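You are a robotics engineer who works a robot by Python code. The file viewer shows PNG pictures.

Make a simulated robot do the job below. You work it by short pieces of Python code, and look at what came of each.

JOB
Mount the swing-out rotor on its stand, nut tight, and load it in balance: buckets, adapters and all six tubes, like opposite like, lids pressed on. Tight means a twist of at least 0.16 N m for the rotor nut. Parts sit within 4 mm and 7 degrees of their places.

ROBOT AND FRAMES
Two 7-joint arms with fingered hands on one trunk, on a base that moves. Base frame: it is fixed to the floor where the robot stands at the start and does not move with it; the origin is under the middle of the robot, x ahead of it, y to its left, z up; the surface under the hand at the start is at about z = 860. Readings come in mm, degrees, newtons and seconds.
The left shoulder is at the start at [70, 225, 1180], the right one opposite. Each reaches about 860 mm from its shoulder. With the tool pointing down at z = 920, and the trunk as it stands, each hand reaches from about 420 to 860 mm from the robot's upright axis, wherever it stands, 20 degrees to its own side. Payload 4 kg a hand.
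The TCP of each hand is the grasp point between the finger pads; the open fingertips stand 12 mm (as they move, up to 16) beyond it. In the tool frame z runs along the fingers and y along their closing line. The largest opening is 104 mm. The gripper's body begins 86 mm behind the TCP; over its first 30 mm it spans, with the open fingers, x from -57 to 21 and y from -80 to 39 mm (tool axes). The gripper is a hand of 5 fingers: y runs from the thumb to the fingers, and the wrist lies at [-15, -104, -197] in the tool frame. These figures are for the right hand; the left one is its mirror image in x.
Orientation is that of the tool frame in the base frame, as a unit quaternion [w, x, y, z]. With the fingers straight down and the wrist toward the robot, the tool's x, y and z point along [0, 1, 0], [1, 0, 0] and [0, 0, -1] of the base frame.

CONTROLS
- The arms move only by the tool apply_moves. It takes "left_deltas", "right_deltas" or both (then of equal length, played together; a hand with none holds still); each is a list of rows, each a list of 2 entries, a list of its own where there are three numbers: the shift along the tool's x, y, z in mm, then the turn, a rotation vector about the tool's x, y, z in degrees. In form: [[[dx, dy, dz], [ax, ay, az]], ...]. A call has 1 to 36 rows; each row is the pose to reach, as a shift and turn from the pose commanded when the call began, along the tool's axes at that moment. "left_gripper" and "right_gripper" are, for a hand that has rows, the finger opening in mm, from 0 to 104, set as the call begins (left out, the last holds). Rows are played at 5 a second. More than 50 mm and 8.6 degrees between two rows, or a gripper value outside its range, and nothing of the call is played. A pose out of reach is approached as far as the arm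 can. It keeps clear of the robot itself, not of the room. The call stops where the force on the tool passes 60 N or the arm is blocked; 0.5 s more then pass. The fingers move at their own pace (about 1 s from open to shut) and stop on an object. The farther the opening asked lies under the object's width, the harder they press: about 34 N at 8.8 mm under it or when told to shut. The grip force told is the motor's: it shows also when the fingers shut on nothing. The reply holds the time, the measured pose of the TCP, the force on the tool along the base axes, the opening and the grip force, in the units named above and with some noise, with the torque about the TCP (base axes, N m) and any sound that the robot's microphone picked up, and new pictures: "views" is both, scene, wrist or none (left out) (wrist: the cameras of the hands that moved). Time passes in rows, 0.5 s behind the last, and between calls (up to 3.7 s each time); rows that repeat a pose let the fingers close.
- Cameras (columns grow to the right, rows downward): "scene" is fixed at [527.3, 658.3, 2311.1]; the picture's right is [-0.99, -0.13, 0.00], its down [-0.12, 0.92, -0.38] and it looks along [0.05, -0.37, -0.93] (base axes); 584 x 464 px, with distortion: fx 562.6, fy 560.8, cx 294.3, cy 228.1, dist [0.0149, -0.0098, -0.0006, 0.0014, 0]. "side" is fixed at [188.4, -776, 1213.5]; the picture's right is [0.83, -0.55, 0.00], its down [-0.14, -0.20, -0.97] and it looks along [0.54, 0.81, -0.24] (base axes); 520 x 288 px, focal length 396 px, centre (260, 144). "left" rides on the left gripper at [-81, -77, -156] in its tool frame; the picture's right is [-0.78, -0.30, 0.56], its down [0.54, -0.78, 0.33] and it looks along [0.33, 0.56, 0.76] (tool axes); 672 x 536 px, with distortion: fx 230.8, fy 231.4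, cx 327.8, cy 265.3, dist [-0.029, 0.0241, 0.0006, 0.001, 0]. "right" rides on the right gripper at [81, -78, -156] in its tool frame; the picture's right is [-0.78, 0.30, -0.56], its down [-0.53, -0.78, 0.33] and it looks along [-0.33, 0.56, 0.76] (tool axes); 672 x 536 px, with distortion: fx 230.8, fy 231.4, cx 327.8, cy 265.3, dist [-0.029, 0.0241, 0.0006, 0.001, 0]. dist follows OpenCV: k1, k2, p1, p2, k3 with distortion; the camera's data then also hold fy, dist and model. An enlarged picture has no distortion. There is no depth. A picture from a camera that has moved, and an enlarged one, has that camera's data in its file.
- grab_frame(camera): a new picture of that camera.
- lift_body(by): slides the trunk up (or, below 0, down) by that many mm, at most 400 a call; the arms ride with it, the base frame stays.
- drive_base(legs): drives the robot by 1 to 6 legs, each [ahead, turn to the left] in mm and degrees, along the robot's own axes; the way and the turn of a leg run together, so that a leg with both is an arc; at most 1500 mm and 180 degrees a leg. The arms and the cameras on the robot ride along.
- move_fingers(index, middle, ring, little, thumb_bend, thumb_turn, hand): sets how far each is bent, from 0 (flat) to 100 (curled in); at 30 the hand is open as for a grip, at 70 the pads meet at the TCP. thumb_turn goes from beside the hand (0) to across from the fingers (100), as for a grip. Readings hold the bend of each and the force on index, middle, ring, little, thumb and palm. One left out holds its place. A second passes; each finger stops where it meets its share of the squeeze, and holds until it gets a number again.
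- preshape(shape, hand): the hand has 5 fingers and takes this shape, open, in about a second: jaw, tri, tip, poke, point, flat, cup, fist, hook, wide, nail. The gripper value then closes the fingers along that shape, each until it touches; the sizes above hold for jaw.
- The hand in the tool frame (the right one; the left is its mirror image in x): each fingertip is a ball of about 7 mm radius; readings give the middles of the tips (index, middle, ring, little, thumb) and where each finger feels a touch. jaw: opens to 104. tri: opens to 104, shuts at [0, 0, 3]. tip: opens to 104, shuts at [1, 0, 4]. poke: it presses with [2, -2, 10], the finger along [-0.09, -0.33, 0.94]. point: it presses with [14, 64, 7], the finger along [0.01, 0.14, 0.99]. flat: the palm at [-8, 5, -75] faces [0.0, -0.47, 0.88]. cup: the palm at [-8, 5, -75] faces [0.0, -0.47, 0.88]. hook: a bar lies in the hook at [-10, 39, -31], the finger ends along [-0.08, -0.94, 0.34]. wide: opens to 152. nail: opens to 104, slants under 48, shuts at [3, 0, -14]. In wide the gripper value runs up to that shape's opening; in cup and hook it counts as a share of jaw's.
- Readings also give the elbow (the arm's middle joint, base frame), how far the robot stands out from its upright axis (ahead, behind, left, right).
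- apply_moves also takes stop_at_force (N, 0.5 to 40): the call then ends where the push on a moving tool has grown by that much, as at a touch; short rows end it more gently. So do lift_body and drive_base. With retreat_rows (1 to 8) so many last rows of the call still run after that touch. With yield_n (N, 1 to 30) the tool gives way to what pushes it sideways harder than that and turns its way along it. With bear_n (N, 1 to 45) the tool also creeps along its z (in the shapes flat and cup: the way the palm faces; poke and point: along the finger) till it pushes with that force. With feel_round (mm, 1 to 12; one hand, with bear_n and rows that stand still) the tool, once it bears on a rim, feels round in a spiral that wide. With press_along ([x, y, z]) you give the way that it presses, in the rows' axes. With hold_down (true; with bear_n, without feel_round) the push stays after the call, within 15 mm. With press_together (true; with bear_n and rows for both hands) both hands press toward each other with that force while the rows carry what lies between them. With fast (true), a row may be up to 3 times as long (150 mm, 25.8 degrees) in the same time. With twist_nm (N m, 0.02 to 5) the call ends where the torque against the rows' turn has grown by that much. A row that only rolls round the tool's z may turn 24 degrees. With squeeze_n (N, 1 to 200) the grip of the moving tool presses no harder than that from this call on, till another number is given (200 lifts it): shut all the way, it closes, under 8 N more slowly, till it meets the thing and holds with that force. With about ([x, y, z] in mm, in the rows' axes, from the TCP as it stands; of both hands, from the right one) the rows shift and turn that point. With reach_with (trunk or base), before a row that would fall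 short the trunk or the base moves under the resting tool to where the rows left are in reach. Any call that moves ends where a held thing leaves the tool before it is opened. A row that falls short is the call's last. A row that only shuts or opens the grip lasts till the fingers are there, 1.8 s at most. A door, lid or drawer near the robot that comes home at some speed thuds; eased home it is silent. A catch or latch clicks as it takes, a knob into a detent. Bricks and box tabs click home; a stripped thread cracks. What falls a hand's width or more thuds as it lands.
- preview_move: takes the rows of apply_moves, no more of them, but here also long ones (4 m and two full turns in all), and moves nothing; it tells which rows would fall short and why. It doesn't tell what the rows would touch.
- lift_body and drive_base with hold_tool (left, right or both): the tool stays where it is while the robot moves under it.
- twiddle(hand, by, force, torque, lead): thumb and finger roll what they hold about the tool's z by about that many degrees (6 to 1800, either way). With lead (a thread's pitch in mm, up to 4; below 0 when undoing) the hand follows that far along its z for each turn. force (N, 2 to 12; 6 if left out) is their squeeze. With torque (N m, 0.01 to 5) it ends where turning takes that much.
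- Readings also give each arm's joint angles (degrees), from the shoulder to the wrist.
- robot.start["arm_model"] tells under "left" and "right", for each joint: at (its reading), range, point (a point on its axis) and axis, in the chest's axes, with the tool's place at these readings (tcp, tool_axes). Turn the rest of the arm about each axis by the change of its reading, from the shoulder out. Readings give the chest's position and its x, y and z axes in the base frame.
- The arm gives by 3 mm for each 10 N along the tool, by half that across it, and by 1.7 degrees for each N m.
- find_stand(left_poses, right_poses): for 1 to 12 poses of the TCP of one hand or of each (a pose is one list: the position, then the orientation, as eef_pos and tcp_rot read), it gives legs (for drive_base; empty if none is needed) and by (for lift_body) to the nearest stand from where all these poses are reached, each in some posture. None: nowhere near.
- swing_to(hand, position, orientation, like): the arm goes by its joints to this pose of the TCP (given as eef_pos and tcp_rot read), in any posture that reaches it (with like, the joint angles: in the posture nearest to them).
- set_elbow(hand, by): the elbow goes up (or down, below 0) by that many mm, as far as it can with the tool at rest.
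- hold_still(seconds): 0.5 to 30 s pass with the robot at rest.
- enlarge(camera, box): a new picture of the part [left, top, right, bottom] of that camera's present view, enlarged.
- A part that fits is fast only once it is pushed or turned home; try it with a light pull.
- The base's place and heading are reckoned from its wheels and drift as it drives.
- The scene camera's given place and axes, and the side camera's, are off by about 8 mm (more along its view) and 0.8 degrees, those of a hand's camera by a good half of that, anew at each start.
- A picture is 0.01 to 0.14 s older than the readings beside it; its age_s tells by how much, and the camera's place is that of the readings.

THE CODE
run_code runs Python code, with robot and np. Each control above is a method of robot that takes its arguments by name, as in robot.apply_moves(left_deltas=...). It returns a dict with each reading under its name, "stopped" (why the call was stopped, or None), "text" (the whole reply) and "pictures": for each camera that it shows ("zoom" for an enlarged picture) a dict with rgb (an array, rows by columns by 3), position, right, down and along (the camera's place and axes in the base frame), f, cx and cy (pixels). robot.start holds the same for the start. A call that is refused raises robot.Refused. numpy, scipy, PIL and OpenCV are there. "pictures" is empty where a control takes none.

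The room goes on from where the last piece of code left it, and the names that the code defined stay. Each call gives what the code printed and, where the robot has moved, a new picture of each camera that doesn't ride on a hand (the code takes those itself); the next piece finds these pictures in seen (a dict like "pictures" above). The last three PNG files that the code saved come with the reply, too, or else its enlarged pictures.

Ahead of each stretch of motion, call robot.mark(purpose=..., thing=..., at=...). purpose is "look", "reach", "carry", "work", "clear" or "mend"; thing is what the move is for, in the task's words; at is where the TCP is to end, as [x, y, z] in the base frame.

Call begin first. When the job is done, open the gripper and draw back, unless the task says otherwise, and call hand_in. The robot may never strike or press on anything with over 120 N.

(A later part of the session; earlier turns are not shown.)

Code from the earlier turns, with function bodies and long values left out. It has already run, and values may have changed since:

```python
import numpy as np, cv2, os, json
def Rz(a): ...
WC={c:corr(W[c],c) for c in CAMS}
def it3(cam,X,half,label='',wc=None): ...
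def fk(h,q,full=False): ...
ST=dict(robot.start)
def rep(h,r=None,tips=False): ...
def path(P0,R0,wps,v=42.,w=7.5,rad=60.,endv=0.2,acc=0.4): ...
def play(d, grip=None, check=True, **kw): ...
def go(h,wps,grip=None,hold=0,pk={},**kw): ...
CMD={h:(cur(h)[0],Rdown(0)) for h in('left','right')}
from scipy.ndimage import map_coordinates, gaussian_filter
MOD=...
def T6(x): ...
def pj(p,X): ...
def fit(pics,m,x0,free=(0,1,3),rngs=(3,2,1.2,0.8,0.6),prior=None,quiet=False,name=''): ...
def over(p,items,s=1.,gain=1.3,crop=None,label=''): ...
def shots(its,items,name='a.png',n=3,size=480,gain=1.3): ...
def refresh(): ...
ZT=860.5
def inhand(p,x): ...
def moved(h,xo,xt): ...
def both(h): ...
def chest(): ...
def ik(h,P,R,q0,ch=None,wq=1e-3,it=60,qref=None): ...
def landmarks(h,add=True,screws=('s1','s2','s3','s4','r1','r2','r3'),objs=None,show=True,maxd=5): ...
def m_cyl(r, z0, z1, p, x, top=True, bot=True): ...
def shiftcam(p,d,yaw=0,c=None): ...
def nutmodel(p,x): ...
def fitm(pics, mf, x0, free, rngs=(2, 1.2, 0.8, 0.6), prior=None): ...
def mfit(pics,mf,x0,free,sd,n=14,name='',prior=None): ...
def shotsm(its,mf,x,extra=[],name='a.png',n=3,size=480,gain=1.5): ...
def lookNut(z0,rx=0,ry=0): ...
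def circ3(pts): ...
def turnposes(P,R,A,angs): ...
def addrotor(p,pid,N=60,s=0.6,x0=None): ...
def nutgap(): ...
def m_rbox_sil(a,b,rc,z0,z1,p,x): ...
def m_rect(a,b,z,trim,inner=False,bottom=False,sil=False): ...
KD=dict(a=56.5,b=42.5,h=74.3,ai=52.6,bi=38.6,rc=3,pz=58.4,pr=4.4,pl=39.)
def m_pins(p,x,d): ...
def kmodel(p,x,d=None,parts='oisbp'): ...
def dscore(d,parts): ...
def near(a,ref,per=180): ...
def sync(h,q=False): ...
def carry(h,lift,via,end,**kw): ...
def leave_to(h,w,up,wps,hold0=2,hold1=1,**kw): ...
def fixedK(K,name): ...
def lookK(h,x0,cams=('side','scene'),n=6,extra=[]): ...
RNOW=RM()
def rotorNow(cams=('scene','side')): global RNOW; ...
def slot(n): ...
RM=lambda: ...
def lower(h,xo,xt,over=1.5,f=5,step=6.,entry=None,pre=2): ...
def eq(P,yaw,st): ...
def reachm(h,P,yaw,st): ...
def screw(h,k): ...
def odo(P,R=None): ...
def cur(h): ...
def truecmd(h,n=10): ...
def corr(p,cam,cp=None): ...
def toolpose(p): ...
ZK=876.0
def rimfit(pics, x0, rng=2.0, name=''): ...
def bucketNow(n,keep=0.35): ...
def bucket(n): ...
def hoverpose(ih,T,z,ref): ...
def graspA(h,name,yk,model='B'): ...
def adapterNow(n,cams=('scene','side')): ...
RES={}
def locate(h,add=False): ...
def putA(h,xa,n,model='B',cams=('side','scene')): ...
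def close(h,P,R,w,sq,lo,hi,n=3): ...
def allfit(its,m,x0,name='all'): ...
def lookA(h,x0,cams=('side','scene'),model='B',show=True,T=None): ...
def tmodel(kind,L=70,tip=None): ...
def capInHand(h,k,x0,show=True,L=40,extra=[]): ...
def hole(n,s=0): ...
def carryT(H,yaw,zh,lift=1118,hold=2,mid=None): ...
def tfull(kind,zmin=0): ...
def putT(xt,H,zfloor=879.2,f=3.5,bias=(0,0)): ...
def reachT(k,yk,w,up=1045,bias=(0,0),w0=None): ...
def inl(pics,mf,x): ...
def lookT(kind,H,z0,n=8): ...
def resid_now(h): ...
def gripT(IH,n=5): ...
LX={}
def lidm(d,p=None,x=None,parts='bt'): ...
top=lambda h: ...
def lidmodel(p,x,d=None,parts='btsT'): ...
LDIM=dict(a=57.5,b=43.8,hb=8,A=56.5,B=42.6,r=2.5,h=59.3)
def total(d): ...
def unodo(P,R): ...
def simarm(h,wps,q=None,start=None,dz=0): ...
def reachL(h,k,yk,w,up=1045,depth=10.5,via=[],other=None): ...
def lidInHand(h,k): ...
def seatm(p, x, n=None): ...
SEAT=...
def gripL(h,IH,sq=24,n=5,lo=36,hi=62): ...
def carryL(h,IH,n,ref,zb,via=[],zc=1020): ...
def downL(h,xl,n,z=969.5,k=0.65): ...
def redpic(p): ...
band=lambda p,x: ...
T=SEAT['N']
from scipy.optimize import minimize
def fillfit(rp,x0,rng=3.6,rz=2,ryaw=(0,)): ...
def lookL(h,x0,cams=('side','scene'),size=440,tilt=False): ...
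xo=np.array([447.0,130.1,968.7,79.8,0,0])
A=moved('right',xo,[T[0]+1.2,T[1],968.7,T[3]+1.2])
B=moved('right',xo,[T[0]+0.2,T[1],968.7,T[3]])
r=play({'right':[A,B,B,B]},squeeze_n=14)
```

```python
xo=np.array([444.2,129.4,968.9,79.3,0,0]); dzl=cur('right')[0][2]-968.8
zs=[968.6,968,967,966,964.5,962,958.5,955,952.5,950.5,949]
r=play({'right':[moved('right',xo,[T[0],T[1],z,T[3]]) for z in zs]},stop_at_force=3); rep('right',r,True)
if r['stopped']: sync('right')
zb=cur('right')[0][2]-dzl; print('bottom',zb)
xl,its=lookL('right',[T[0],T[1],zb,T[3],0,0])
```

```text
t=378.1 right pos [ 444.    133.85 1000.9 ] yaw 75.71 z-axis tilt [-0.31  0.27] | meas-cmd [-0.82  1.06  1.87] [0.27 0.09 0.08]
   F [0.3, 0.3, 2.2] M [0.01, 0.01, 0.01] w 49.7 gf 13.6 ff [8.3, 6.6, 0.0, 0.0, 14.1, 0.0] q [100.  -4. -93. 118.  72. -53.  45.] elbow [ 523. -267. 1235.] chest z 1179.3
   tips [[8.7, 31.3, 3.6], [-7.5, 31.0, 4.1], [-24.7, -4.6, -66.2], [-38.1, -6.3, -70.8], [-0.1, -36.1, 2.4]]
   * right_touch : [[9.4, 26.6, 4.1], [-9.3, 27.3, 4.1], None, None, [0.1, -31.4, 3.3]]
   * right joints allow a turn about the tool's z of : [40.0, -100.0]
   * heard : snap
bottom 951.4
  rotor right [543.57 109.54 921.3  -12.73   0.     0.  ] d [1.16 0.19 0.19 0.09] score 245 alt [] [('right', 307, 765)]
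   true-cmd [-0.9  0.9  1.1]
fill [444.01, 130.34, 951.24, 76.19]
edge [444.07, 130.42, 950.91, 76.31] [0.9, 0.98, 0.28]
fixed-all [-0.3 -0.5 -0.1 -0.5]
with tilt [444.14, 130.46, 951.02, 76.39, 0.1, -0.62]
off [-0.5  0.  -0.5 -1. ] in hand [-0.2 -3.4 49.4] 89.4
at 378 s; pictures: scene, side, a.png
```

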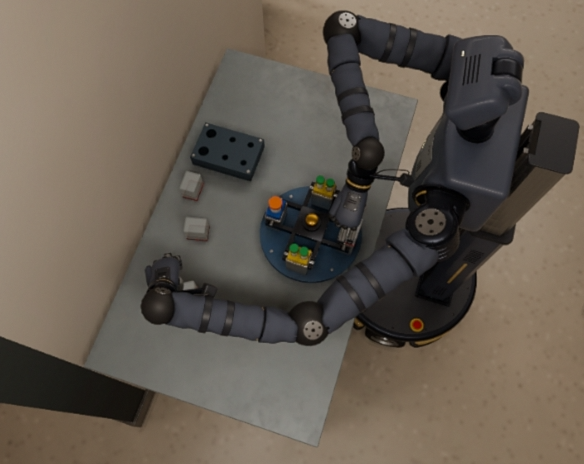

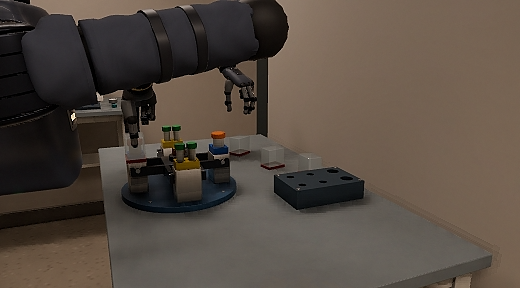

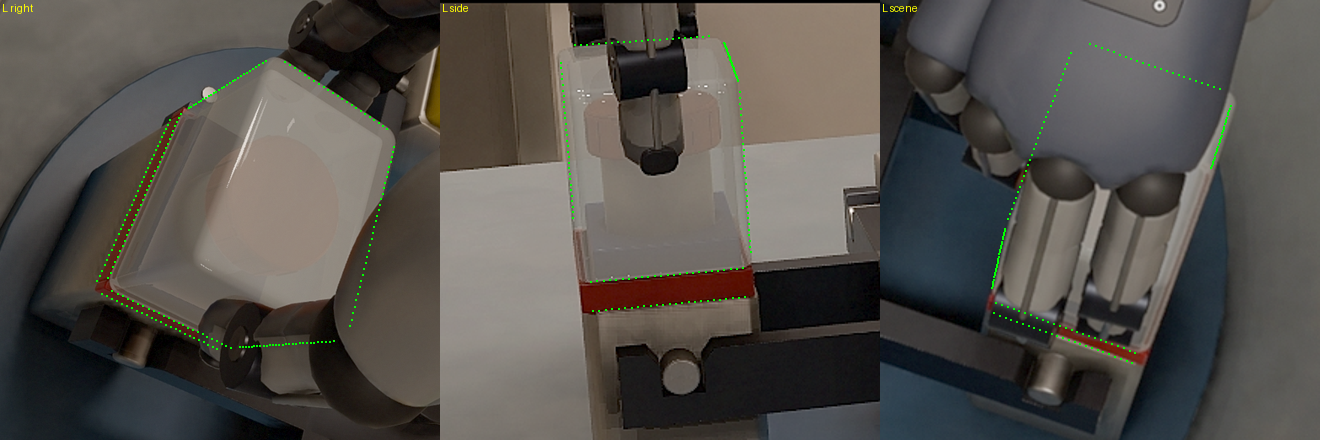

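```python
print(r['text'][-600:])
Pc,Rc=CMD['right']
robot.mark(purpose='work',thing='lid',at=[float(Pc[0]),float(Pc[1]),float(Pc[2])])
r=play({'right':[(Pc-[0,0,d],Rc) for d in(1.2,2.4,3.4,3.4)]},stop_at_force=14); rep('right',r,True)
if r['stopped']: sync('right')
xl,its=lookL('right',[T[0],T[1],950.5,T[3],0,0],size=520)
```

```text
3.6], [-7.5, 31.0, 4.1], [-24.7, -4.6, -66.2], [-38.1, -6.3, -70.8], [-0.1, -36.1, 2.4]]
right_touch: [[9.4, 26.6, 4.1], [-9.3, 27.3, 4.1], -, -, [0.1, -31.4, 3.3]]
right_joint angles: [100.3, -3.6, -92.8, 118.0, 72.4, -52.8, 44.9]
right_elbow: [523.2, -266.8, 1235.4]
right joints allow a turn about the tool's z of: [40.0, -100.0]
trunk travel left (down, up): [-672.0, 268.0]
robot x, y, heading: [167.8, -14.0, -10.3]
stands out: [665.0, 270.0, 615.0, 308.0]
chest position: [168.8, -14.4, 1179.3]
chest axes: [[0.9836, -0.1803, 0.0], [0.1803, 0.9836, -0.0003], [0.0001, 0.0003, 1.0]]
heard: snap
t=379.1 right pos [443.9  133.05 999.5 ] yaw 75.71 z-axis tilt [-0.3   0.38] | meas-cmd [-0.92  0.26  3.87] [0.39 0.08 0.08]
   F [0.3, -0.6, 8.6] M [-0.04, 0.03, 0.03] w 49.7 gf 14.1 ff [8.2, 7.0, 0.0, 0.0, 14.9, 0.0] q [100.  -4. -93. 118.  72. -53.  45.] elbow [ 521. -266. 1235.] chest z 1179.3
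   tips [[8.7, 31.3, 3.6], [-7.5, 31.0, 4.1], [-24.7, -4.6, -66.2], [-38.1, -6.3, -70.8], [-0.1, -36.1, 2.4]]
   * right_touch : [[7.9, 26.6, 4.1], [-9.1, 27.1, 3.7], None, None, [-0.1, -30.5, 3.1]]
   * right joints allow a turn about the tool's z of : [40.0, -100.0]
  rotor right [542.88 110.23 921.1  -12.48   0.     0.  ] d [ 0.47  0.88 -0.01  0.35] score 242 alt [] [('right', 304, 764)]
   true-cmd [-0.2  1.3  3.5]
fill [444.72, 130.63, 951.1, 76.25]
edge [444.89, 130.78, 950.52, 76.29] [0.9, 0.96, 0.12]
with tilt [444.92, 130.87, 950.89, 76.5, 0.59, -0.87]
off [ 0.3  0.4  0.  -1. ] in hand [-1.  -3.7 48.6] 89.5
at 379 s; pictures: scene, side, a.png
```

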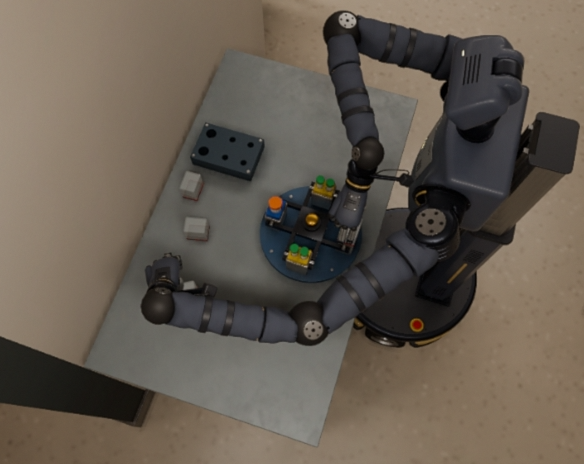

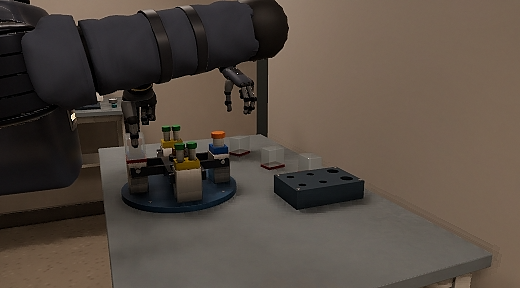

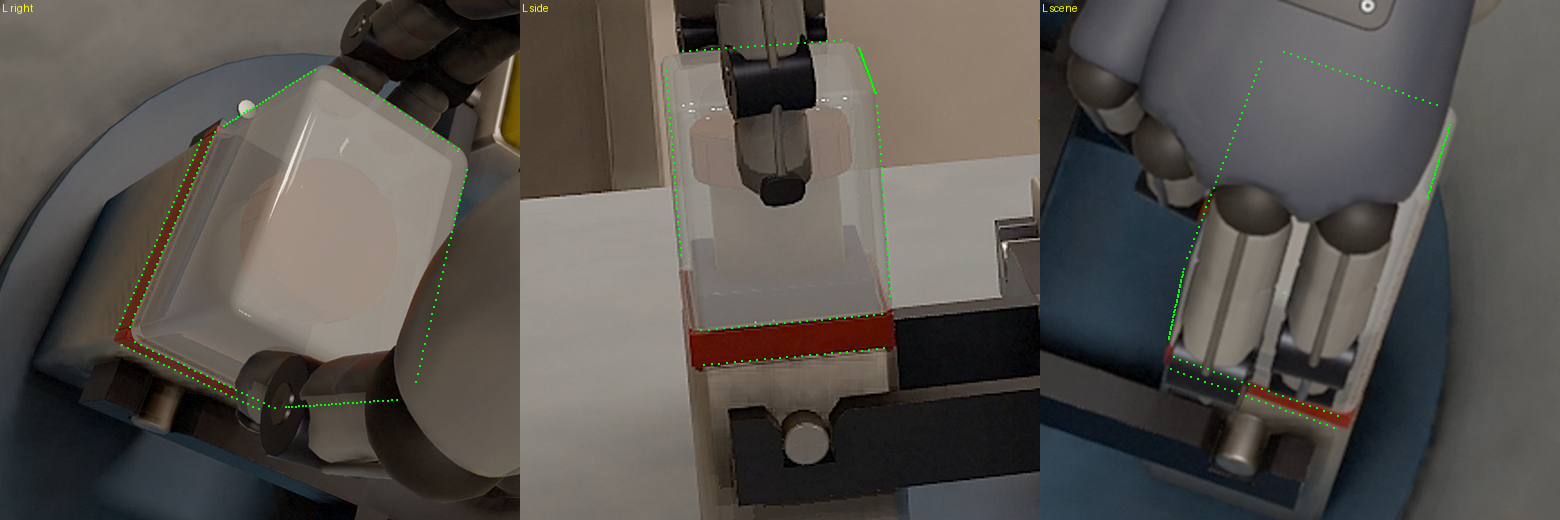

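```python
Pc,Rc=CMD['right']
r=play({'right':[(Pc+[0,0,d],Rc) for d in(3,5.5,6.8,6.8,6.8,6.8)]}); rep('right',r,True)
xl,its=lookL('right',[T[0],T[1],951.5,T[3],0,0],size=520)
```

```text
t=380.3 right pos [ 444.7   132.25 1000.6 ] yaw 75.71 z-axis tilt [-0.43  0.29] | meas-cmd [-0.12 -0.55 -1.83] [0.29 0.21 0.08]
   F [0.1, 0.2, -2.8] M [-0.01, -0.02, 0.03] w 49.8 gf 14.0 ff [7.8, 6.4, 0.0, 0.1, 14.3, 0.0] q [100.  -4. -93. 118.  73. -53.  45.] elbow [ 520. -267. 1239.] chest z 1179.2
   tips [[8.7, 31.3, 3.6], [-7.5, 31.0, 4.1], [-24.7, -4.6, -66.2], [-38.1, -6.3, -70.8], [-0.8, -36.3, 3.1]]
   * left_mean force : [0.4, 0.14, -0.12]
   * right_mean force : [0.53, -0.25, -1.89]
   * right_touch : [[8.1, 26.3, 4.0], [-8.6, 27.7, 4.3], None, None, [-1.0, -30.7, 3.2]]
   * right joints allow a turn about the tool's z of : [40.0, -100.0]
  rotor right [543.48 109.67 921.41 -12.33   0.     0.  ] d [1.07 0.32 0.3  0.5 ] score 242 alt [] [('right', 305, 764)]
   true-cmd [-0.3  1.2 -1.1]
fill [444.6, 130.51, 952.09, 76.28]
edge [444.94, 130.82, 951.08, 76.18] [0.92, 0.98, 0.02]
with tilt [444.96, 130.82, 951.17, 76.15, 0.04, -0.54]
off [ 0.3  0.4 -0.4 -1.1] in hand [-0.5 -2.7 50.5] 89.5
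at 380 s; pictures: scene, side, a.png
```

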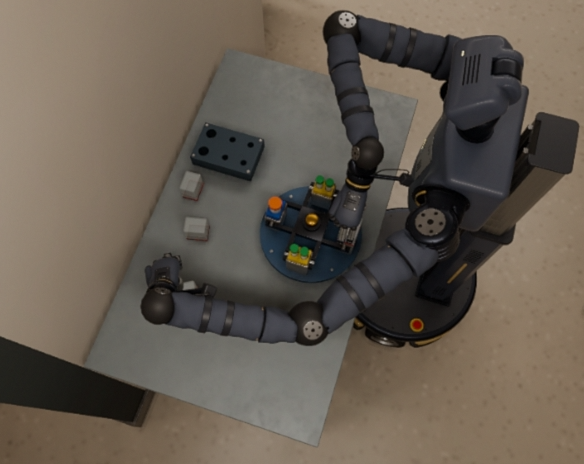

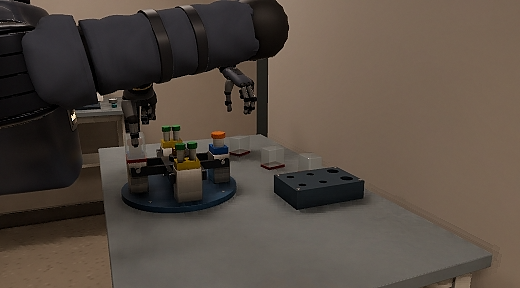

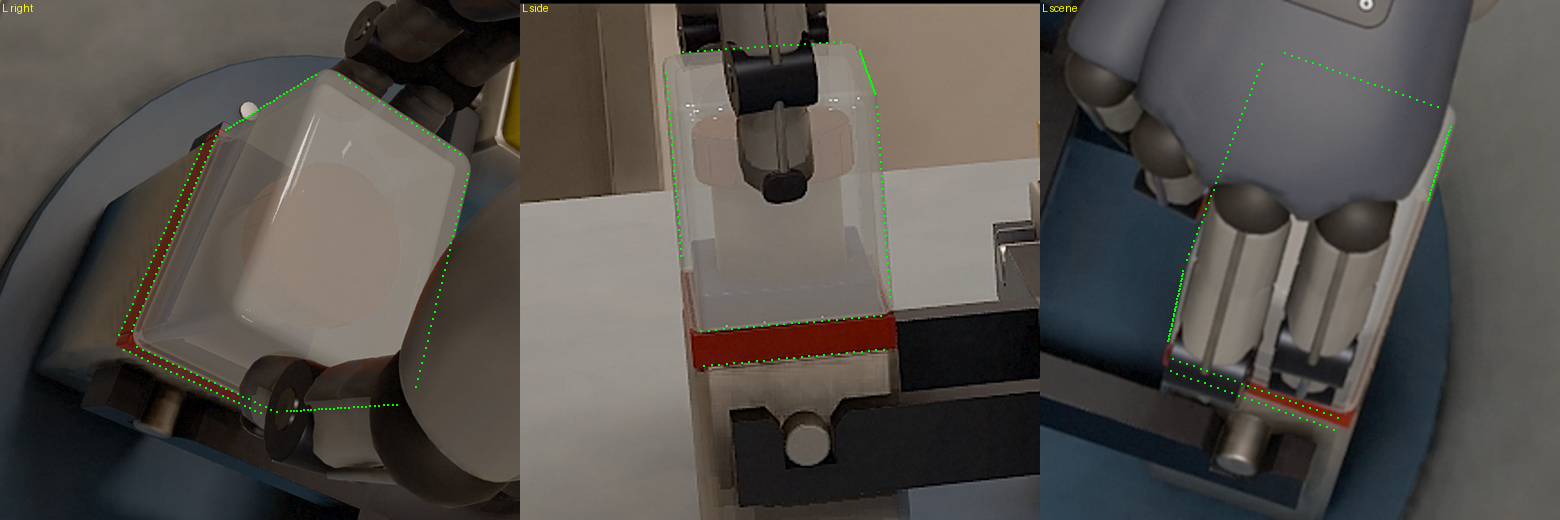

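```python
def armpts(h,wps):
    q=np.array(ST[h+'_joint angles']); c,Rc=chest()
    for Pi,Ri in path(*CMD[h],wps,v=15,w=4): q,e=ik(h,*unodo(Pi,Ri),q,ch=(c,Rc))
    P,_,pts,_=fk(h,q,True); W=[odo(Rc@p+c) for p in pts]; return q,e,W,odo(Rc@P+c)
cs_=WC['side']['position']
for P,y in [([790,-170,1050],30),([700,-250,1100],45),([620,-250,1100],60),([600,-220,1120],70),([680,-200,1120],60),([560,-200,1130],77),([650,-230,1080],60)]:
    q,e,W,Pt=armpts('right',[([445,132,1050],76),(P,y)])
    S=np.vstack([a+np.linspace(0,1,20)[:,None]*(b-a) for a,b in((W[1],W[3]),(W[3],W[5]),(W[5],Pt))]); out=[]
    for n in 'LFR':
        dm=1e9
        for z in(945,1000,1050):
            u=np.array([*SEAT[n][:2],z])-cs_; u/=np.linalg.norm(u); d=S-cs_; dm=min(dm,np.linalg.norm(d-np.outer(d@u,u),axis=1).min())
        out.append(round(dm))
    print(P,y,round(e,1),q.round(),W[3].round(),out)
```

```text
[790, -170, 1050] 30 0.0 [ 99.  27. -92.  81.  88. -57.  16.] [ 468. -433. 1227.] [63, 74, 79]
[700, -250, 1100] 45 0.0 [101.  46. -84.  95. 102. -66.  -6.] [ 392. -512. 1227.] [56, 63, 69]
[620, -250, 1100] 60 0.0 [ 99.  55. -80. 107. 111. -69. -17.] [ 351. -540. 1215.] [44, 49, 55]
[600, -220, 1120] 70 0.0 [ 99.  51. -76. 107. 115. -73. -21.] [ 369. -530. 1218.] [48, 53, 60]
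[680, -200, 1120] 60 0.0 [100.  41. -80.  94. 109. -70. -16.] [ 416. -493. 1229.] [59, 67, 73]
[560, -200, 1130] 77 0.0 [ 99.  51. -73. 113. 119. -75. -22.] [ 367. -531. 1218.] [48, 53, 60]
[650, -230, 1080] 60 0.0 [ 97.  49. -82. 103. 108. -66. -17.] [ 379. -524. 1211.] [44, 49, 57]
at 380 s; pictures: none, as the robot has not moved
```

```python
for P,y in [([720,-200,1130],50),([740,-190,1140],40),([700,-200,1150],40),([720,-210,1120],30),([760,-200,1100],30)]:
    q,e,W,Pt=armpts('right',[([445,132,1050],76),(P,y)])
    S=np.vstack([a+np.linspace(0,1,20)[:,None]*(b-a) for a,b in((W[1],W[3]),(W[3],W[5]),(W[5],Pt))]); out=[]
    for n in 'LFR':
        dm=1e9
        for z in(945,1000,1050):
            u=np.array([*SEAT[n][:2],z])-cs_; u/=np.linalg.norm(u); d=S-cs_; dm=min(dm,np.linalg.norm(d-np.outer(d@u,u),axis=1).min())
        out.append(round(dm))
    print(P,y,round(e,1),q.round(),W[3].round(),out)
refresh(); it=it3('left',[*LX['L4'][:2],890],60,'L4'); its4=[it,it3('side',[*LX['L4'][:2],890],55,'L4')]
x=fillfit([redpic(i[0]) for i in its4[:1]],[*LX['L4'][:2],ZT,20,0,0],rz=0); print(x, CMD['left'][0], cur('left')[0])
x=mfit([its4[0][0]],lidmodel,x,(0,1,2,3),[1,1,1,.3,0,0],n=5); print(inhand(it[0],x)[1])
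shotsm(its4,lidmodel,x,n=2)
```

```text
[720, -200, 1130] 50 0.0 [102.  36. -82.  87. 104. -69.  -8.] [ 431. -475. 1240.] [67, 78, 83]
[740, -190, 1140] 40 0.0 [105.  33. -84.  85.  99. -68.   4.] [ 440. -461. 1255.] [76, 90, 92]
[700, -200, 1150] 40 0.0 [106.  39. -83.  94. 100. -69.   8.] [ 416. -485. 1258.] [76, 89, 92]
[720, -210, 1120] 30 0.0 [106.  39. -88.  95.  92. -66.  19.] [ 417. -485. 1254.] [74, 87, 90]
[760, -200, 1100] 30 0.0 [103.  33. -89.  86.  92. -63.  15.] [ 442. -462. 1246.] [71, 84, 87]
[843.3 324.9 860.8  19.8   0.    0. ] [ 843.9  325.3 1010. ] [ 843.9  327.9 1008. ]
 [843.19 324.97 861.56  19.96   0.     0.  ] 193 [('left', 217, 233)]
 [843.19 324.97 861.56  19.96   0.     0.  ] 193 [('left', 217, 233)]
 [843.19 324.97 861.56  19.96   0.     0.  ] 193 [('left', 217, 233)]
[  1.    2.9 147.7]
at 380 s; pictures: a.png
```

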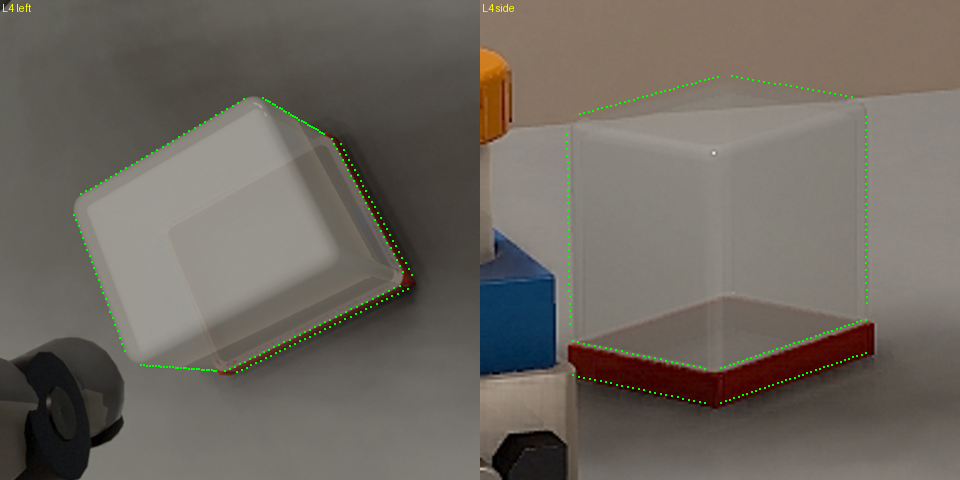

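```python
robot.mark(purpose='clear',thing='lid',at=[720.,-200.,1130.])
Pc,Rc=CMD['right']; Pc=Pc-[0,0,2.2]
ps=[(Pc,Rc)]*2+path(Pc,Rc,[([Pc[0],Pc[1],1075],Rc),([720,-200,1130],40)],rad=45,endv=0.15)
r=play({'right':ps},{'right':76}); rep('right',r)
assert not r['stopped']
LX['L4']=np.array([843.3,324.9,ZT,19.95,0,0]); G=np.array([843.3,324.9,ZT+49.5])
robot.mark(purpose='reach',thing='lid',at=[float(v) for v in G])
r=go('left',[(G,-70.05)],grip=65,hold=1,pk=dict(endv=0.1)); both('left')
x,IH=lidInHand('left','L4')
fx=rotorNow()
```

```text
t=384.2 right pos [ 721.72 -198.89 1128.4 ] yaw 40.15 z-axis tilt [-0.16  0.2 ] | meas-cmd [ 1.72  1.11 -1.6 ] [0.2  0.16 0.15]
   F [-0.4, -0.4, -0.2] M [-0.04, 0.0, 0.02] w 76.6 gf 0.0 ff [0.0, 0.1, 0.1, 0.1, 0.0, 0.0] q [103.  37. -82.  91.  98. -68.   6.] elbow [ 426. -481. 1239.] chest z 1178.3
   * right joints allow a turn about the tool's z of : [160.0, -90.0]
t=385.5 left pos [843.51 324.69 909.4 ] yaw -70.34 z-axis tilt [-0.21 -0.15] | meas-cmd [ 0.21 -0.21 -0.83] [-0.15  0.21 -0.29]
   F [-0.8, -0.5, -0.2] M [0.0, -0.01, -0.03] w 65.9 gf 0.1 ff [0.1, 0.0, 0.0, 0.0, 0.1, 0.0] q [ 60.  53. -43.  50.  97. -83. -71.] elbow [ 511.  412. 1089.] chest z 1178.3
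   * left joints allow a turn about the tool's z of : [20.0, -210.0]
   cam-cmd [ 0.7  1.5 -1.5] read-cmd [ 0.2 -0.2 -0.8]
L4 hand [845.24 326.09 861.25  20.     0.     0.  ] 153 [('left', 177, 233)]
L4 hand [845.24 326.09 861.25  20.01   0.     0.  ] 152 [('left', 177, 233)]
L4 hand [845.24 326.09 861.25  20.01   0.     0.  ] 152 [('left', 177, 233)]
in hand [ 1.2  0.9 47.5] yaw -0.32057228917579367
rotor fixed [542.42 109.42 921.11 -12.25   0.     0.  ] d [0.01 0.07 0.58] score 610 alt [] [('scene', 379, 816), ('side', 383, 848)]
at 386 s; pictures: scene, side, a.png
```

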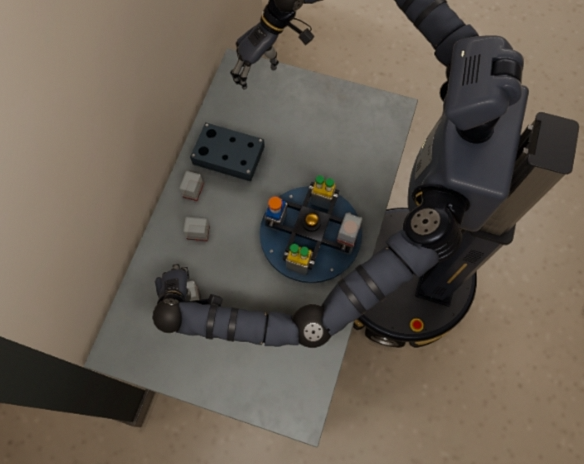

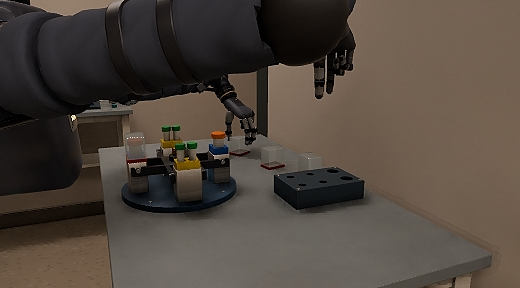

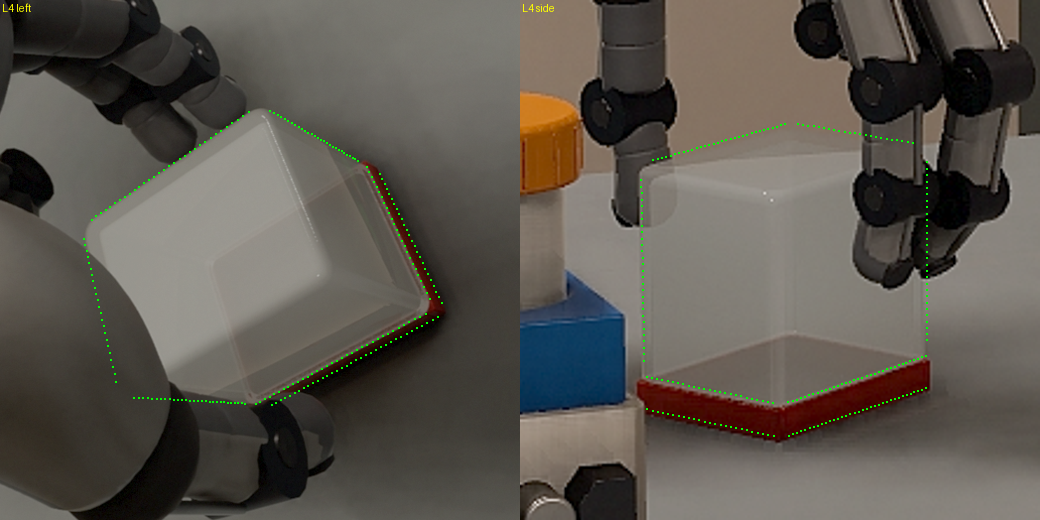

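```python
SEATYAW={n:-12.83 for n in 'NFLR'}
def seatNow(n,show=True):
    d=RNOW[3]-SEATYAW[n]; T=SEAT[n].copy(); T[:2]=RNOW[:2]+(Rz(d)@np.r_[T[:2]-RNOW[:2],0])[:2]; T[3]+=d
    its=[it3(c,[*T[:2],950],50,n) for c in('scene','side')]; ps=[i[0] for i in its]
    xa,cs=fit(ps,MOD['Btop'],[T[0],T[1],879.2,T[3]],rngs=(1,.8,.6),name='adapter')
    xr,s=rimfit(ps[:1],[T[0],T[1],ZK,T[3]],rng=1.2); print('pred',T.round(2).tolist(),'rim',xr[[0,1,3]].round(2).tolist(),round(s,2))
    c=[T[[0,1,3]]]+[v[[0,1,3]] for v in(xa,xr) if np.linalg.norm(v[:2]-T[:2])<1.5 and abs(v[3]-T[3])<1.2]; m=np.mean(c,0)
    SEAT[n]=np.array([m[0],m[1],950.2,m[2]]); SEATYAW[n]=RNOW[3]; print('seat',n,SEAT[n].round(2).tolist())
    if show: shots(its,[(MOD['Btop'],[m[0],m[1],879.2,m[2]]),(m_rect(KD['a']-.4,KD['b']-.4,0,4),SEAT[n])],name='b.png',n=2,size=400,gain=1.5)
seatNow('L')
gripL('left',IH,sq=14,lo=28,hi=48)
def heldL(h,k):
    X=LX[k]; refresh(); it=it3(h,[*X[:2],895],62,k); rp=redpic(it[0]); P,R=toolpose(it[0])
    x=fillfit([rp],[X[0],X[1],ZT+(P[2]-(P[2]+cur(h)[0][2]+CMD[h][0][2])/3),X[3],0,0],rz=0,ryaw=(-2,0,2)); rp['red']=True
    x,_=fitm([rp,it[0]],lambda p,x:band(p,x) if p.get('red') else lidmodel(p,x,parts='sT'),x,(0,1,2,3),rngs=(1.5,1,.8,.6))
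    ih=inhand(it[0],x); print('held',x[:4].round(2).tolist(),'in hand',ih[1],round(np.degrees(np.arctan2(ih[0][1,0],ih[0][0,0])),2)); shotsm([it,it3('side',[*X[:2],895],62,k)],lidmodel,x,size=420,n=2); return x,ih
x,IH=heldL('left','L4')
```

```text
adapter [562.91 207.33 879.2  168.33   0.     0.  ] d [-0.11  0.12  0.15] [('scene', 70, 122), ('side', 98, 122)]
pred [563.01, 207.21, 950.2, 168.18] rim [562.94, 207.02, 167.78] 0.6
seat L [562.95, 207.19, 950.2, 168.1]
shift [1.6 0.6 0. ]
t=387.0 left pos [844.61 325.88 908.1 ] yaw -70.23 z-axis tilt [-0.11 -0.02] | meas-cmd [-0.41  1.01 -2.13] [-0.02  0.11 -0.18]
   F [-0.4, 0.7, 0.1] M [0.0, -0.01, -0.02] w 36.1 gf 14.0 ff [6.9, 7.0, 0.0, 0.0, 14.1, 0.0] q [ 61.  52. -43.  50.  97. -83. -72.] elbow [ 510.  406. 1086.] chest z 1178.3
   tips [[-9.3, 25.0, 4.4], [8.0, 23.9, 3.6], [24.9, -6.5, -61.9], [36.4, -8.2, -66.4], [0.2, -28.7, 2.6]]
   * left_mean force : [0.21, 0.16, 0.43]
   * left_touch : [[-8.8, 20.1, 3.2], [8.6, 20.7, 3.8], None, None, [0.0, -24.2, 3.6]]
   * right_mean force : [0.1, 0.07, 0.07]
   * left joints allow a turn about the tool's z of : [20.0, -200.0]
held [853.06, 324.77, 834.93, 20.41] in hand [ 7.8  5.  74.7] -0.58
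at 387 s; pictures: scene, side, b.png, a.png
```

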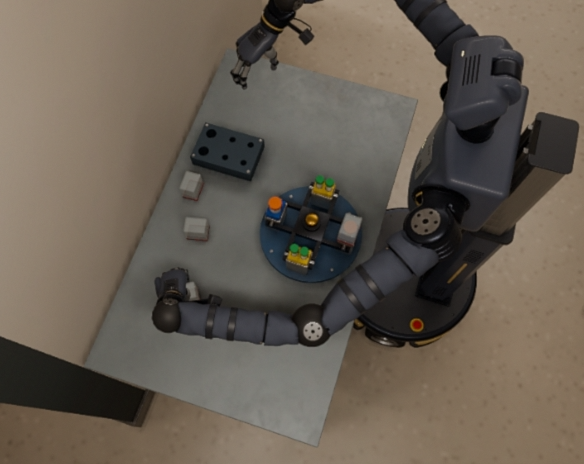

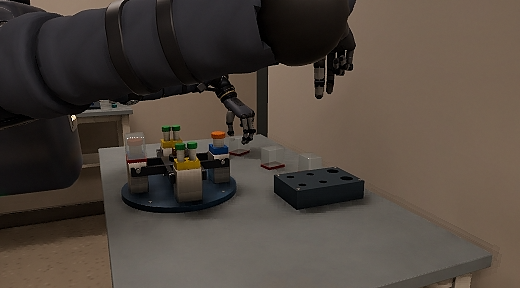

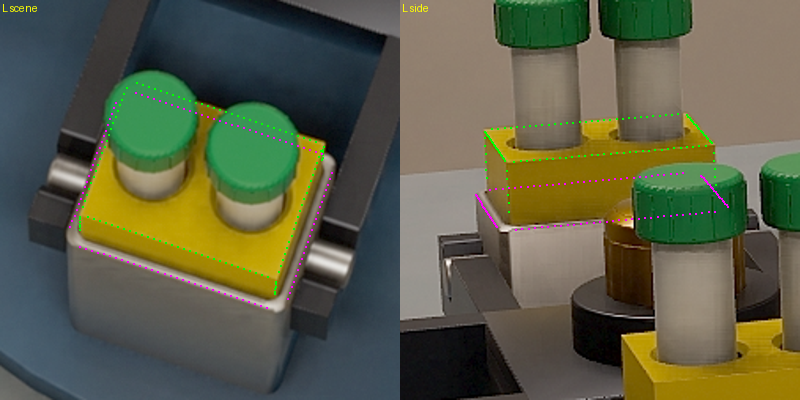

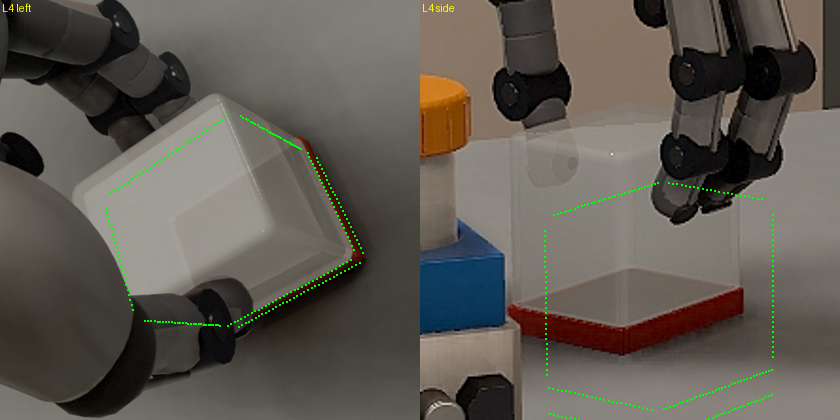

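```python
def heldL(h,k):
    X=LX[k]; refresh(); it=it3(h,[*X[:2],895],62,k); P,R=toolpose(it[0]); x0=np.array([*(P+R@[0,-2,49])[:2],ZT+(P[2]-(P[2]+cur(h)[0][2]+CMD[h][0][2])/3),X[3],0,0])
    x=mfit([it[0]],lidmodel,x0,(0,1,3),[1.3,1.3,1,.7,0,0],n=8,name='held')
    x,_=fitm([it[0]],lidmodel,x,(0,1,2,3),rngs=(.8,.6))
    ih=inhand(it[0],x); print('held',x[:4].round(2).tolist(),'in hand',ih[1],round(np.degrees(np.arctan2(ih[0][1,0],ih[0][0,0])),2)); shotsm([it,it3('side',[*X[:2],895],62,k)],lidmodel,x,size=420,n=2); return x,ih
x,IH=heldL('left','L4')
```

```text
held [843.82 328.24 861.07  20.2    0.     0.  ] 129 [('left', 160, 233)]
held [843.82 328.24 861.07  20.2    0.     0.  ] 129 [('left', 160, 233)]
held [843.82 328.24 861.07  20.2    0.     0.  ] 129 [('left', 160, 233)]
held [843.46, 328.53, 861.88, 20.4] in hand [-0.  -1.8 47.8] -0.56
at 387 s; pictures: a.png
```

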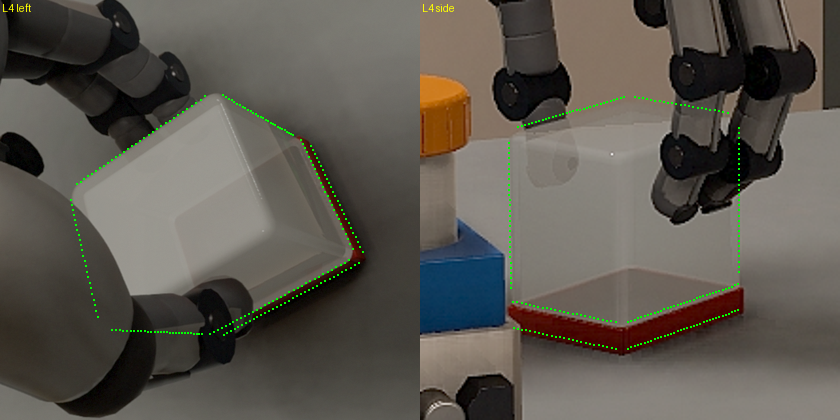

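```python
IH=(IH[0],np.array([0.1,-1.7,48.3]))
ty=carryL('left',IH,'L',-102,1010,zc=1026); T=SEAT['L']
xl,its=lookL('left',[T[0],T[1],1010,ty,0,0])
```

```text
t=390.7 left pos [ 560.59  205.14 1058.6 ] yaw -102.55 z-axis tilt [-0.47 -0.06] | meas-cmd [-1.99 -0.36  0.3 ] [-0.13  0.36 -0.09]
   F [0.7, 0.1, 0.2] M [0.0, 0.03, -0.03] w 36.5 gf 13.5 ff [6.9, 7.1, 0.0, 0.0, 14.0, 0.0] q [ 54.  85. -37. 122. 127. -85. -52.] elbow [ 379.  508. 1163.] chest z 1176.6
   * left_mean force : [-0.07, 0.03, -0.73]
   * left_touch : [[-8.9, 20.2, 3.7], [7.9, 18.9, 4.2], None, None, [-0.6, -23.9, 2.6]]
   * right_mean force : [0.38, -0.12, 0.26]
   * left joints allow a turn about the tool's z of : [150.0, -60.0]
  rotor left [542.88 110.33 922.27 -12.26   0.     0.  ] d [ 0.46  0.91  1.16 -0.01] score 260 alt [] [('left', 325, 775)]
   true-cmd [-2.5 -0.9  0.3]
fill [560.72, 206.12, 1010.29, 347.66]
edge [560.68, 206.07, 1010.22, 347.51] [0.82, 0.81, 0.24]
fixed-all [ 1.4  0.4 -0.7  1.9]
with tilt [560.63, 206.16, 1010.27, 347.68, 0.15, 0.02]
off [-2.3 -1.1  0.2 -0.6] in hand [ 0.4 -0.7 49.5] -0.0
at 391 s; pictures: scene, side, a.png
```

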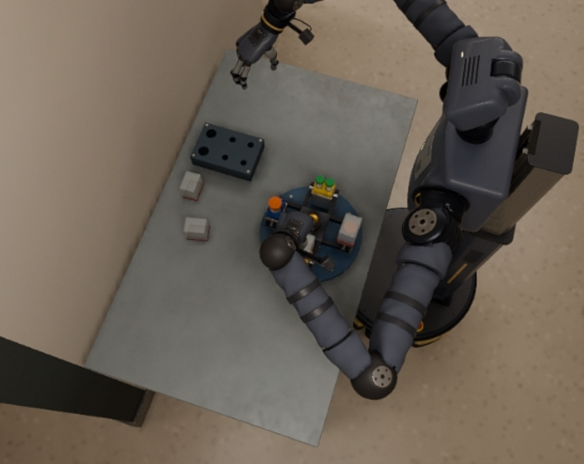

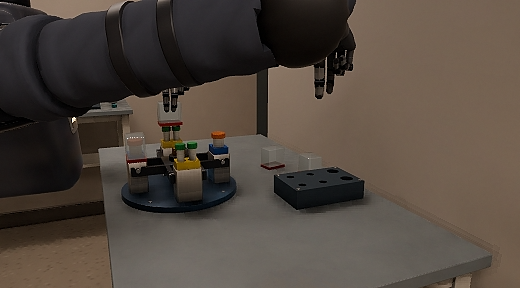

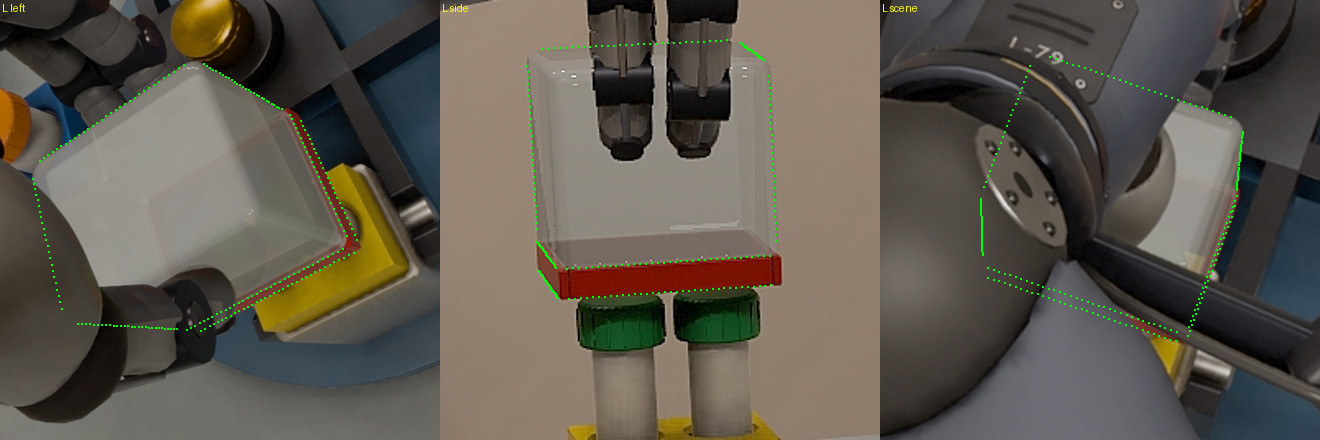

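```python
def downL(h,xl,n,z=969.5,k=0.75):
    T=SEAT[n]; ty=near(T[3],xl[3]); xo=np.array(xl,float); xo[:3]-=k*RES[h]
    z0=xo[2]; zs=[z0-1.5,z0-5]+list(np.linspace(z0-5,z+1.5,max(2,int(np.ceil((z0-5-z)/7))+1))[1:])+[z,z]
    r=play({h:[moved(h,xo,[T[0],T[1],zz,ty]) for zz in zs]},stop_at_force=3); rep(h,r)
    if r['stopped']: sync(h); raise RuntimeError('stopped')
    return lookL(h,[T[0],T[1],z,ty,0,0])
xl,its=downL('left',[560.7,206.1,1010.2,347.6,0,0],'L')
```

```text
t=393.0 left pos [ 561.5   208.34 1018.  ] yaw -102.09 z-axis tilt [-0.01 -0.11] | meas-cmd [-1.46  2.4   0.17] [-0.18 -0.1  -0.12]
   F [0.9, 0.5, -1.0] M [-0.03, -0.01, -0.01] w 36.5 gf 13.8 ff [6.9, 7.1, 0.0, 0.0, 14.0, 0.1] q [ 49.  88. -40. 123. 125. -78. -58.] elbow [ 368.  514. 1171.] chest z 1176.6
   * left_touch : [[-8.7, 19.3, 3.7], [7.7, 19.1, 4.6], None, None, [-0.6, -24.0, 3.1]]
   * left joints allow a turn about the tool's z of : [150.0, -60.0]
  rotor left [543.29 111.43 920.58 -12.31   0.     0.  ] d [ 0.87  2.   -0.52 -0.06] score 247 alt [] [('left', 320, 775)]
   true-cmd [-1.9  1.8  1.7]
fill [562.13, 209.2, 970.79, 348.45]
edge [562.16, 209.1, 970.51, 348.25] [0.82, 0.88, 0.17]
fixed-all [ 24.3  67.3 -16.7   2.3]
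with tilt [562.18, 209.25, 970.73, 348.46, 0.45, -0.65]
off [-0.8  1.9  1.   0.1] in hand [ 0.2  0.6 48.5] -0.3
at 393 s; pictures: scene, side, a.png
```

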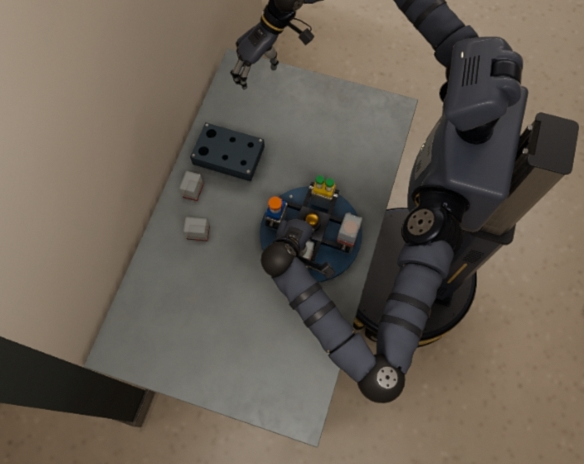

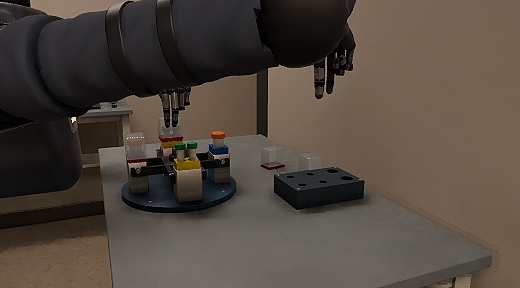

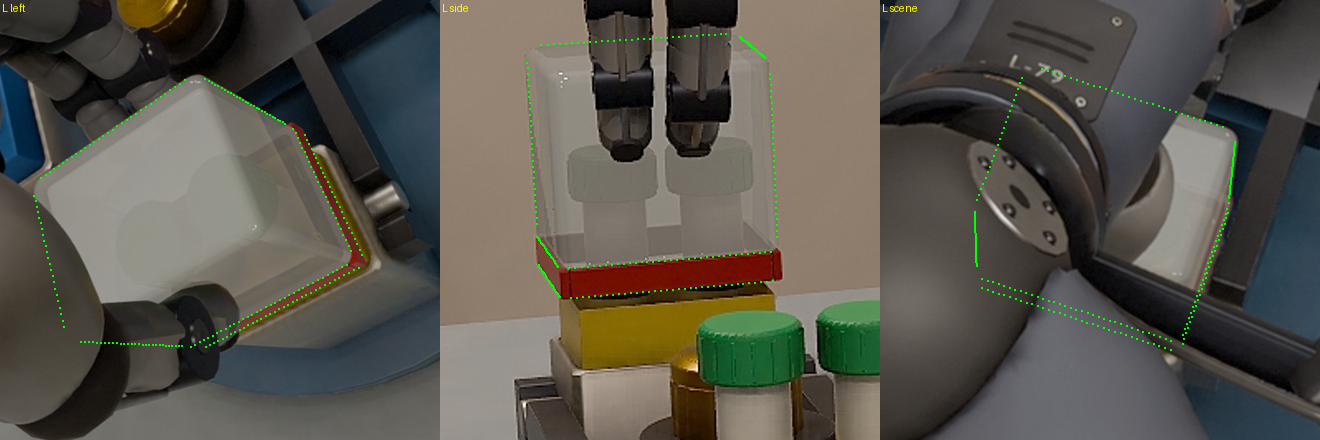

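```python
def relcheck(its,xl,n):
    T=SEAT[n]; p=its[0][0]; bm=lambda p,x:kmodel(p,x,parts='os')
    # hide what the lid covers
    import cv2
    R,t=T6(xl); C=np.array([[a*29.5,b*22.5,z] for a in(1,-1) for b in(1,-1) for z in(0,60)])@R.T+t; uv,_=pj(p,C)
    m=np.zeros(p['rgb'].shape[:2],np.uint8); cv2.fillConvexPoly(m,cv2.convexHull(uv.astype(np.int32)),1); q=dict(p); q['mask']=m>0
    xb=mfit([q],bm,[T[0],T[1],ZK,T[3],0,0],(0,1),[1,1,1,.3,0,0],n=6,name='bucket in hand cam'); print('lid - bucket',(xl[:2]-xb[:2]).round(2),' bucket - seat',(xb[:2]-T[:2]).round(2))
    uv0=pj(p,np.array([[T[0],T[1],955.]]))[0][0]; rad=int(its[0][2]*0.75)
    over(p,[(lidmodel(p,xl),xl),(bm(q,xb),xb)],900/(2*rad),1.5,(uv0,rad),'').save('b.png'); return xb
xb=relcheck(its,xl,'L')
```

```text
bucket in hand cam [563.35 206.75 876.   168.1    0.     0.  ] 97 [('left', 111, 143)]
bucket in hand cam [563.35 206.75 876.   168.1    0.     0.  ] 97 [('left', 111, 143)]
bucket in hand cam [563.35 206.75 876.   168.1    0.     0.  ] 97 [('left', 111, 143)]
lid - bucket [-1.2  2.4]  bucket - seat [ 0.4 -0.4]
at 393 s; pictures: b.png
```

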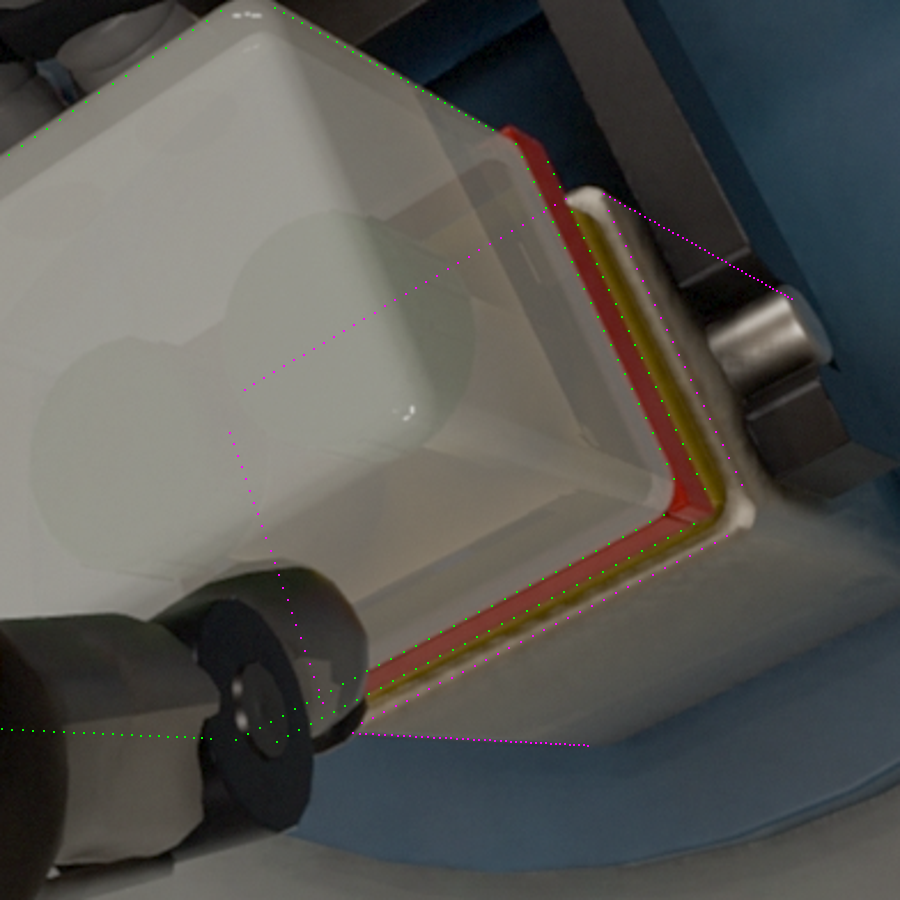

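```python
def putL(h,xl,n,off):
    T=SEAT[n]; ty=near(T[3],xl[3]); xo=np.array([T[0]+off[0],T[1]+off[1],xl[2],xl[3],0,0]); dz=cur(h)[0][2]-xl[2]
    zs=[xl[2]-.5,(xl[2]+967.6)/2,967.6,966.5,964.5,961.5,958,955,952.5,950.5]
    r=play({h:[moved(h,xo,[T[0],T[1],z,ty]) for z in zs]},stop_at_force=3); rep(h,r); heard=r.get('heard')
    if r['stopped']: sync(h)
    zb=cur(h)[0][2]-dz; print('bottom',zb)
    if zb>954: return False
    Pc,Rc=CMD[h]; robot.mark(purpose='work',thing='lid',at=[float(v) for v in Pc])
    r=play({h:[(Pc-[0,0,d],Rc) for d in(1.6,3.2,4.6,4.6)]},stop_at_force=12); rep(h,r)
    if r['stopped']: sync(h)
    print('heard',heard,r.get('heard'),'bottom',cur(h)[0][2]-dz); return heard or r.get('heard')
ok=putL('left',xl,'L',(-0.9,2.1)); print(ok)
xl,its=lookL('left',[T[0],T[1],950.5 if ok else 966,ty,0,0])
```

```text
t=396.1 left pos [562.59 205.63 998.8 ] yaw -101.97 z-axis tilt [ 0.09 -0.24] | meas-cmd [0. 0. 0.] [0. 0. 0.]
   F [0.4, -0.8, 1.8] M [0.04, -0.01, -0.02] w 36.5 gf 13.8 ff [6.8, 7.0, 0.1, 0.1, 13.9, 0.0] q [ 47.  88. -42. 124. 123. -75. -59.] elbow [ 366.  511. 1168.] chest z 1176.6
   STOPPED: stopped in row 10 (left hand): the force on the tool changed by as much as was asked; the commanded pose now lies on the row's line, as far along as the tool got
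   * left_touch : [[-8.7, 19.9, 3.9], [7.8, 20.4, 3.4], None, None, [-0.7, -23.6, 2.6]]
   * left joints allow a turn about the tool's z of : [150.0, -60.0]
   * heard : snap
   * stopped in row 10 (left hand) : the force on the tool changed by as much as was asked; the commanded pose now lies on the row's line, as far along as the tool got
   sync left [ 0.5  0.7 -0.8] [0.22, 0.28, -0.16] 0.32
bottom 951.3085888325401
t=397.0 left pos [562.69 205.73 998.2 ] yaw -101.97 z-axis tilt [ 0.22 -0.14] | meas-cmd [-0.36 -0.63  4.85] [-0.12 -0.4   0.16]
   F [-0.6, 0.9, 11.6] M [0.05, 0.01, -0.03] w 36.5 gf 13.7 ff [7.0, 7.3, 0.0, 0.1, 15.0, 0.0] q [ 47.  88. -42. 123. 123. -75. -60.] elbow [ 365.  512. 1169.] chest z 1173.7
   * left_touch : [[-8.4, 20.0, 4.0], [7.6, 19.6, 4.1], None, None, [0.2, -23.8, 3.3]]
   * left joints allow a turn about the tool's z of : [150.0, -60.0]
heard snap None bottom 950.7085888325402
snap
  rotor left [542.28 111.69 921.83 -11.95   0.     0.  ] d [-0.14  2.27  0.73  0.3 ] score 247 alt [] [('left', 307, 775)]
   true-cmd [-0.3 -2.1  3.9]
fill [562.94, 206.48, 950.51, 348.45]
edge [562.84, 206.52, 950.53, 348.28] [0.82, 0.72, 0.17]
fixed-all [ 0.3 -0.7 -0.3  1.6]
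with tilt [562.88, 206.49, 950.53, 348.26, -0.19, -0.15]
off [-0.1 -0.7  0.   0.2] in hand [ 0.7 -0.1 47.4] -0.3
at 397 s; pictures: scene, side, a.png
```

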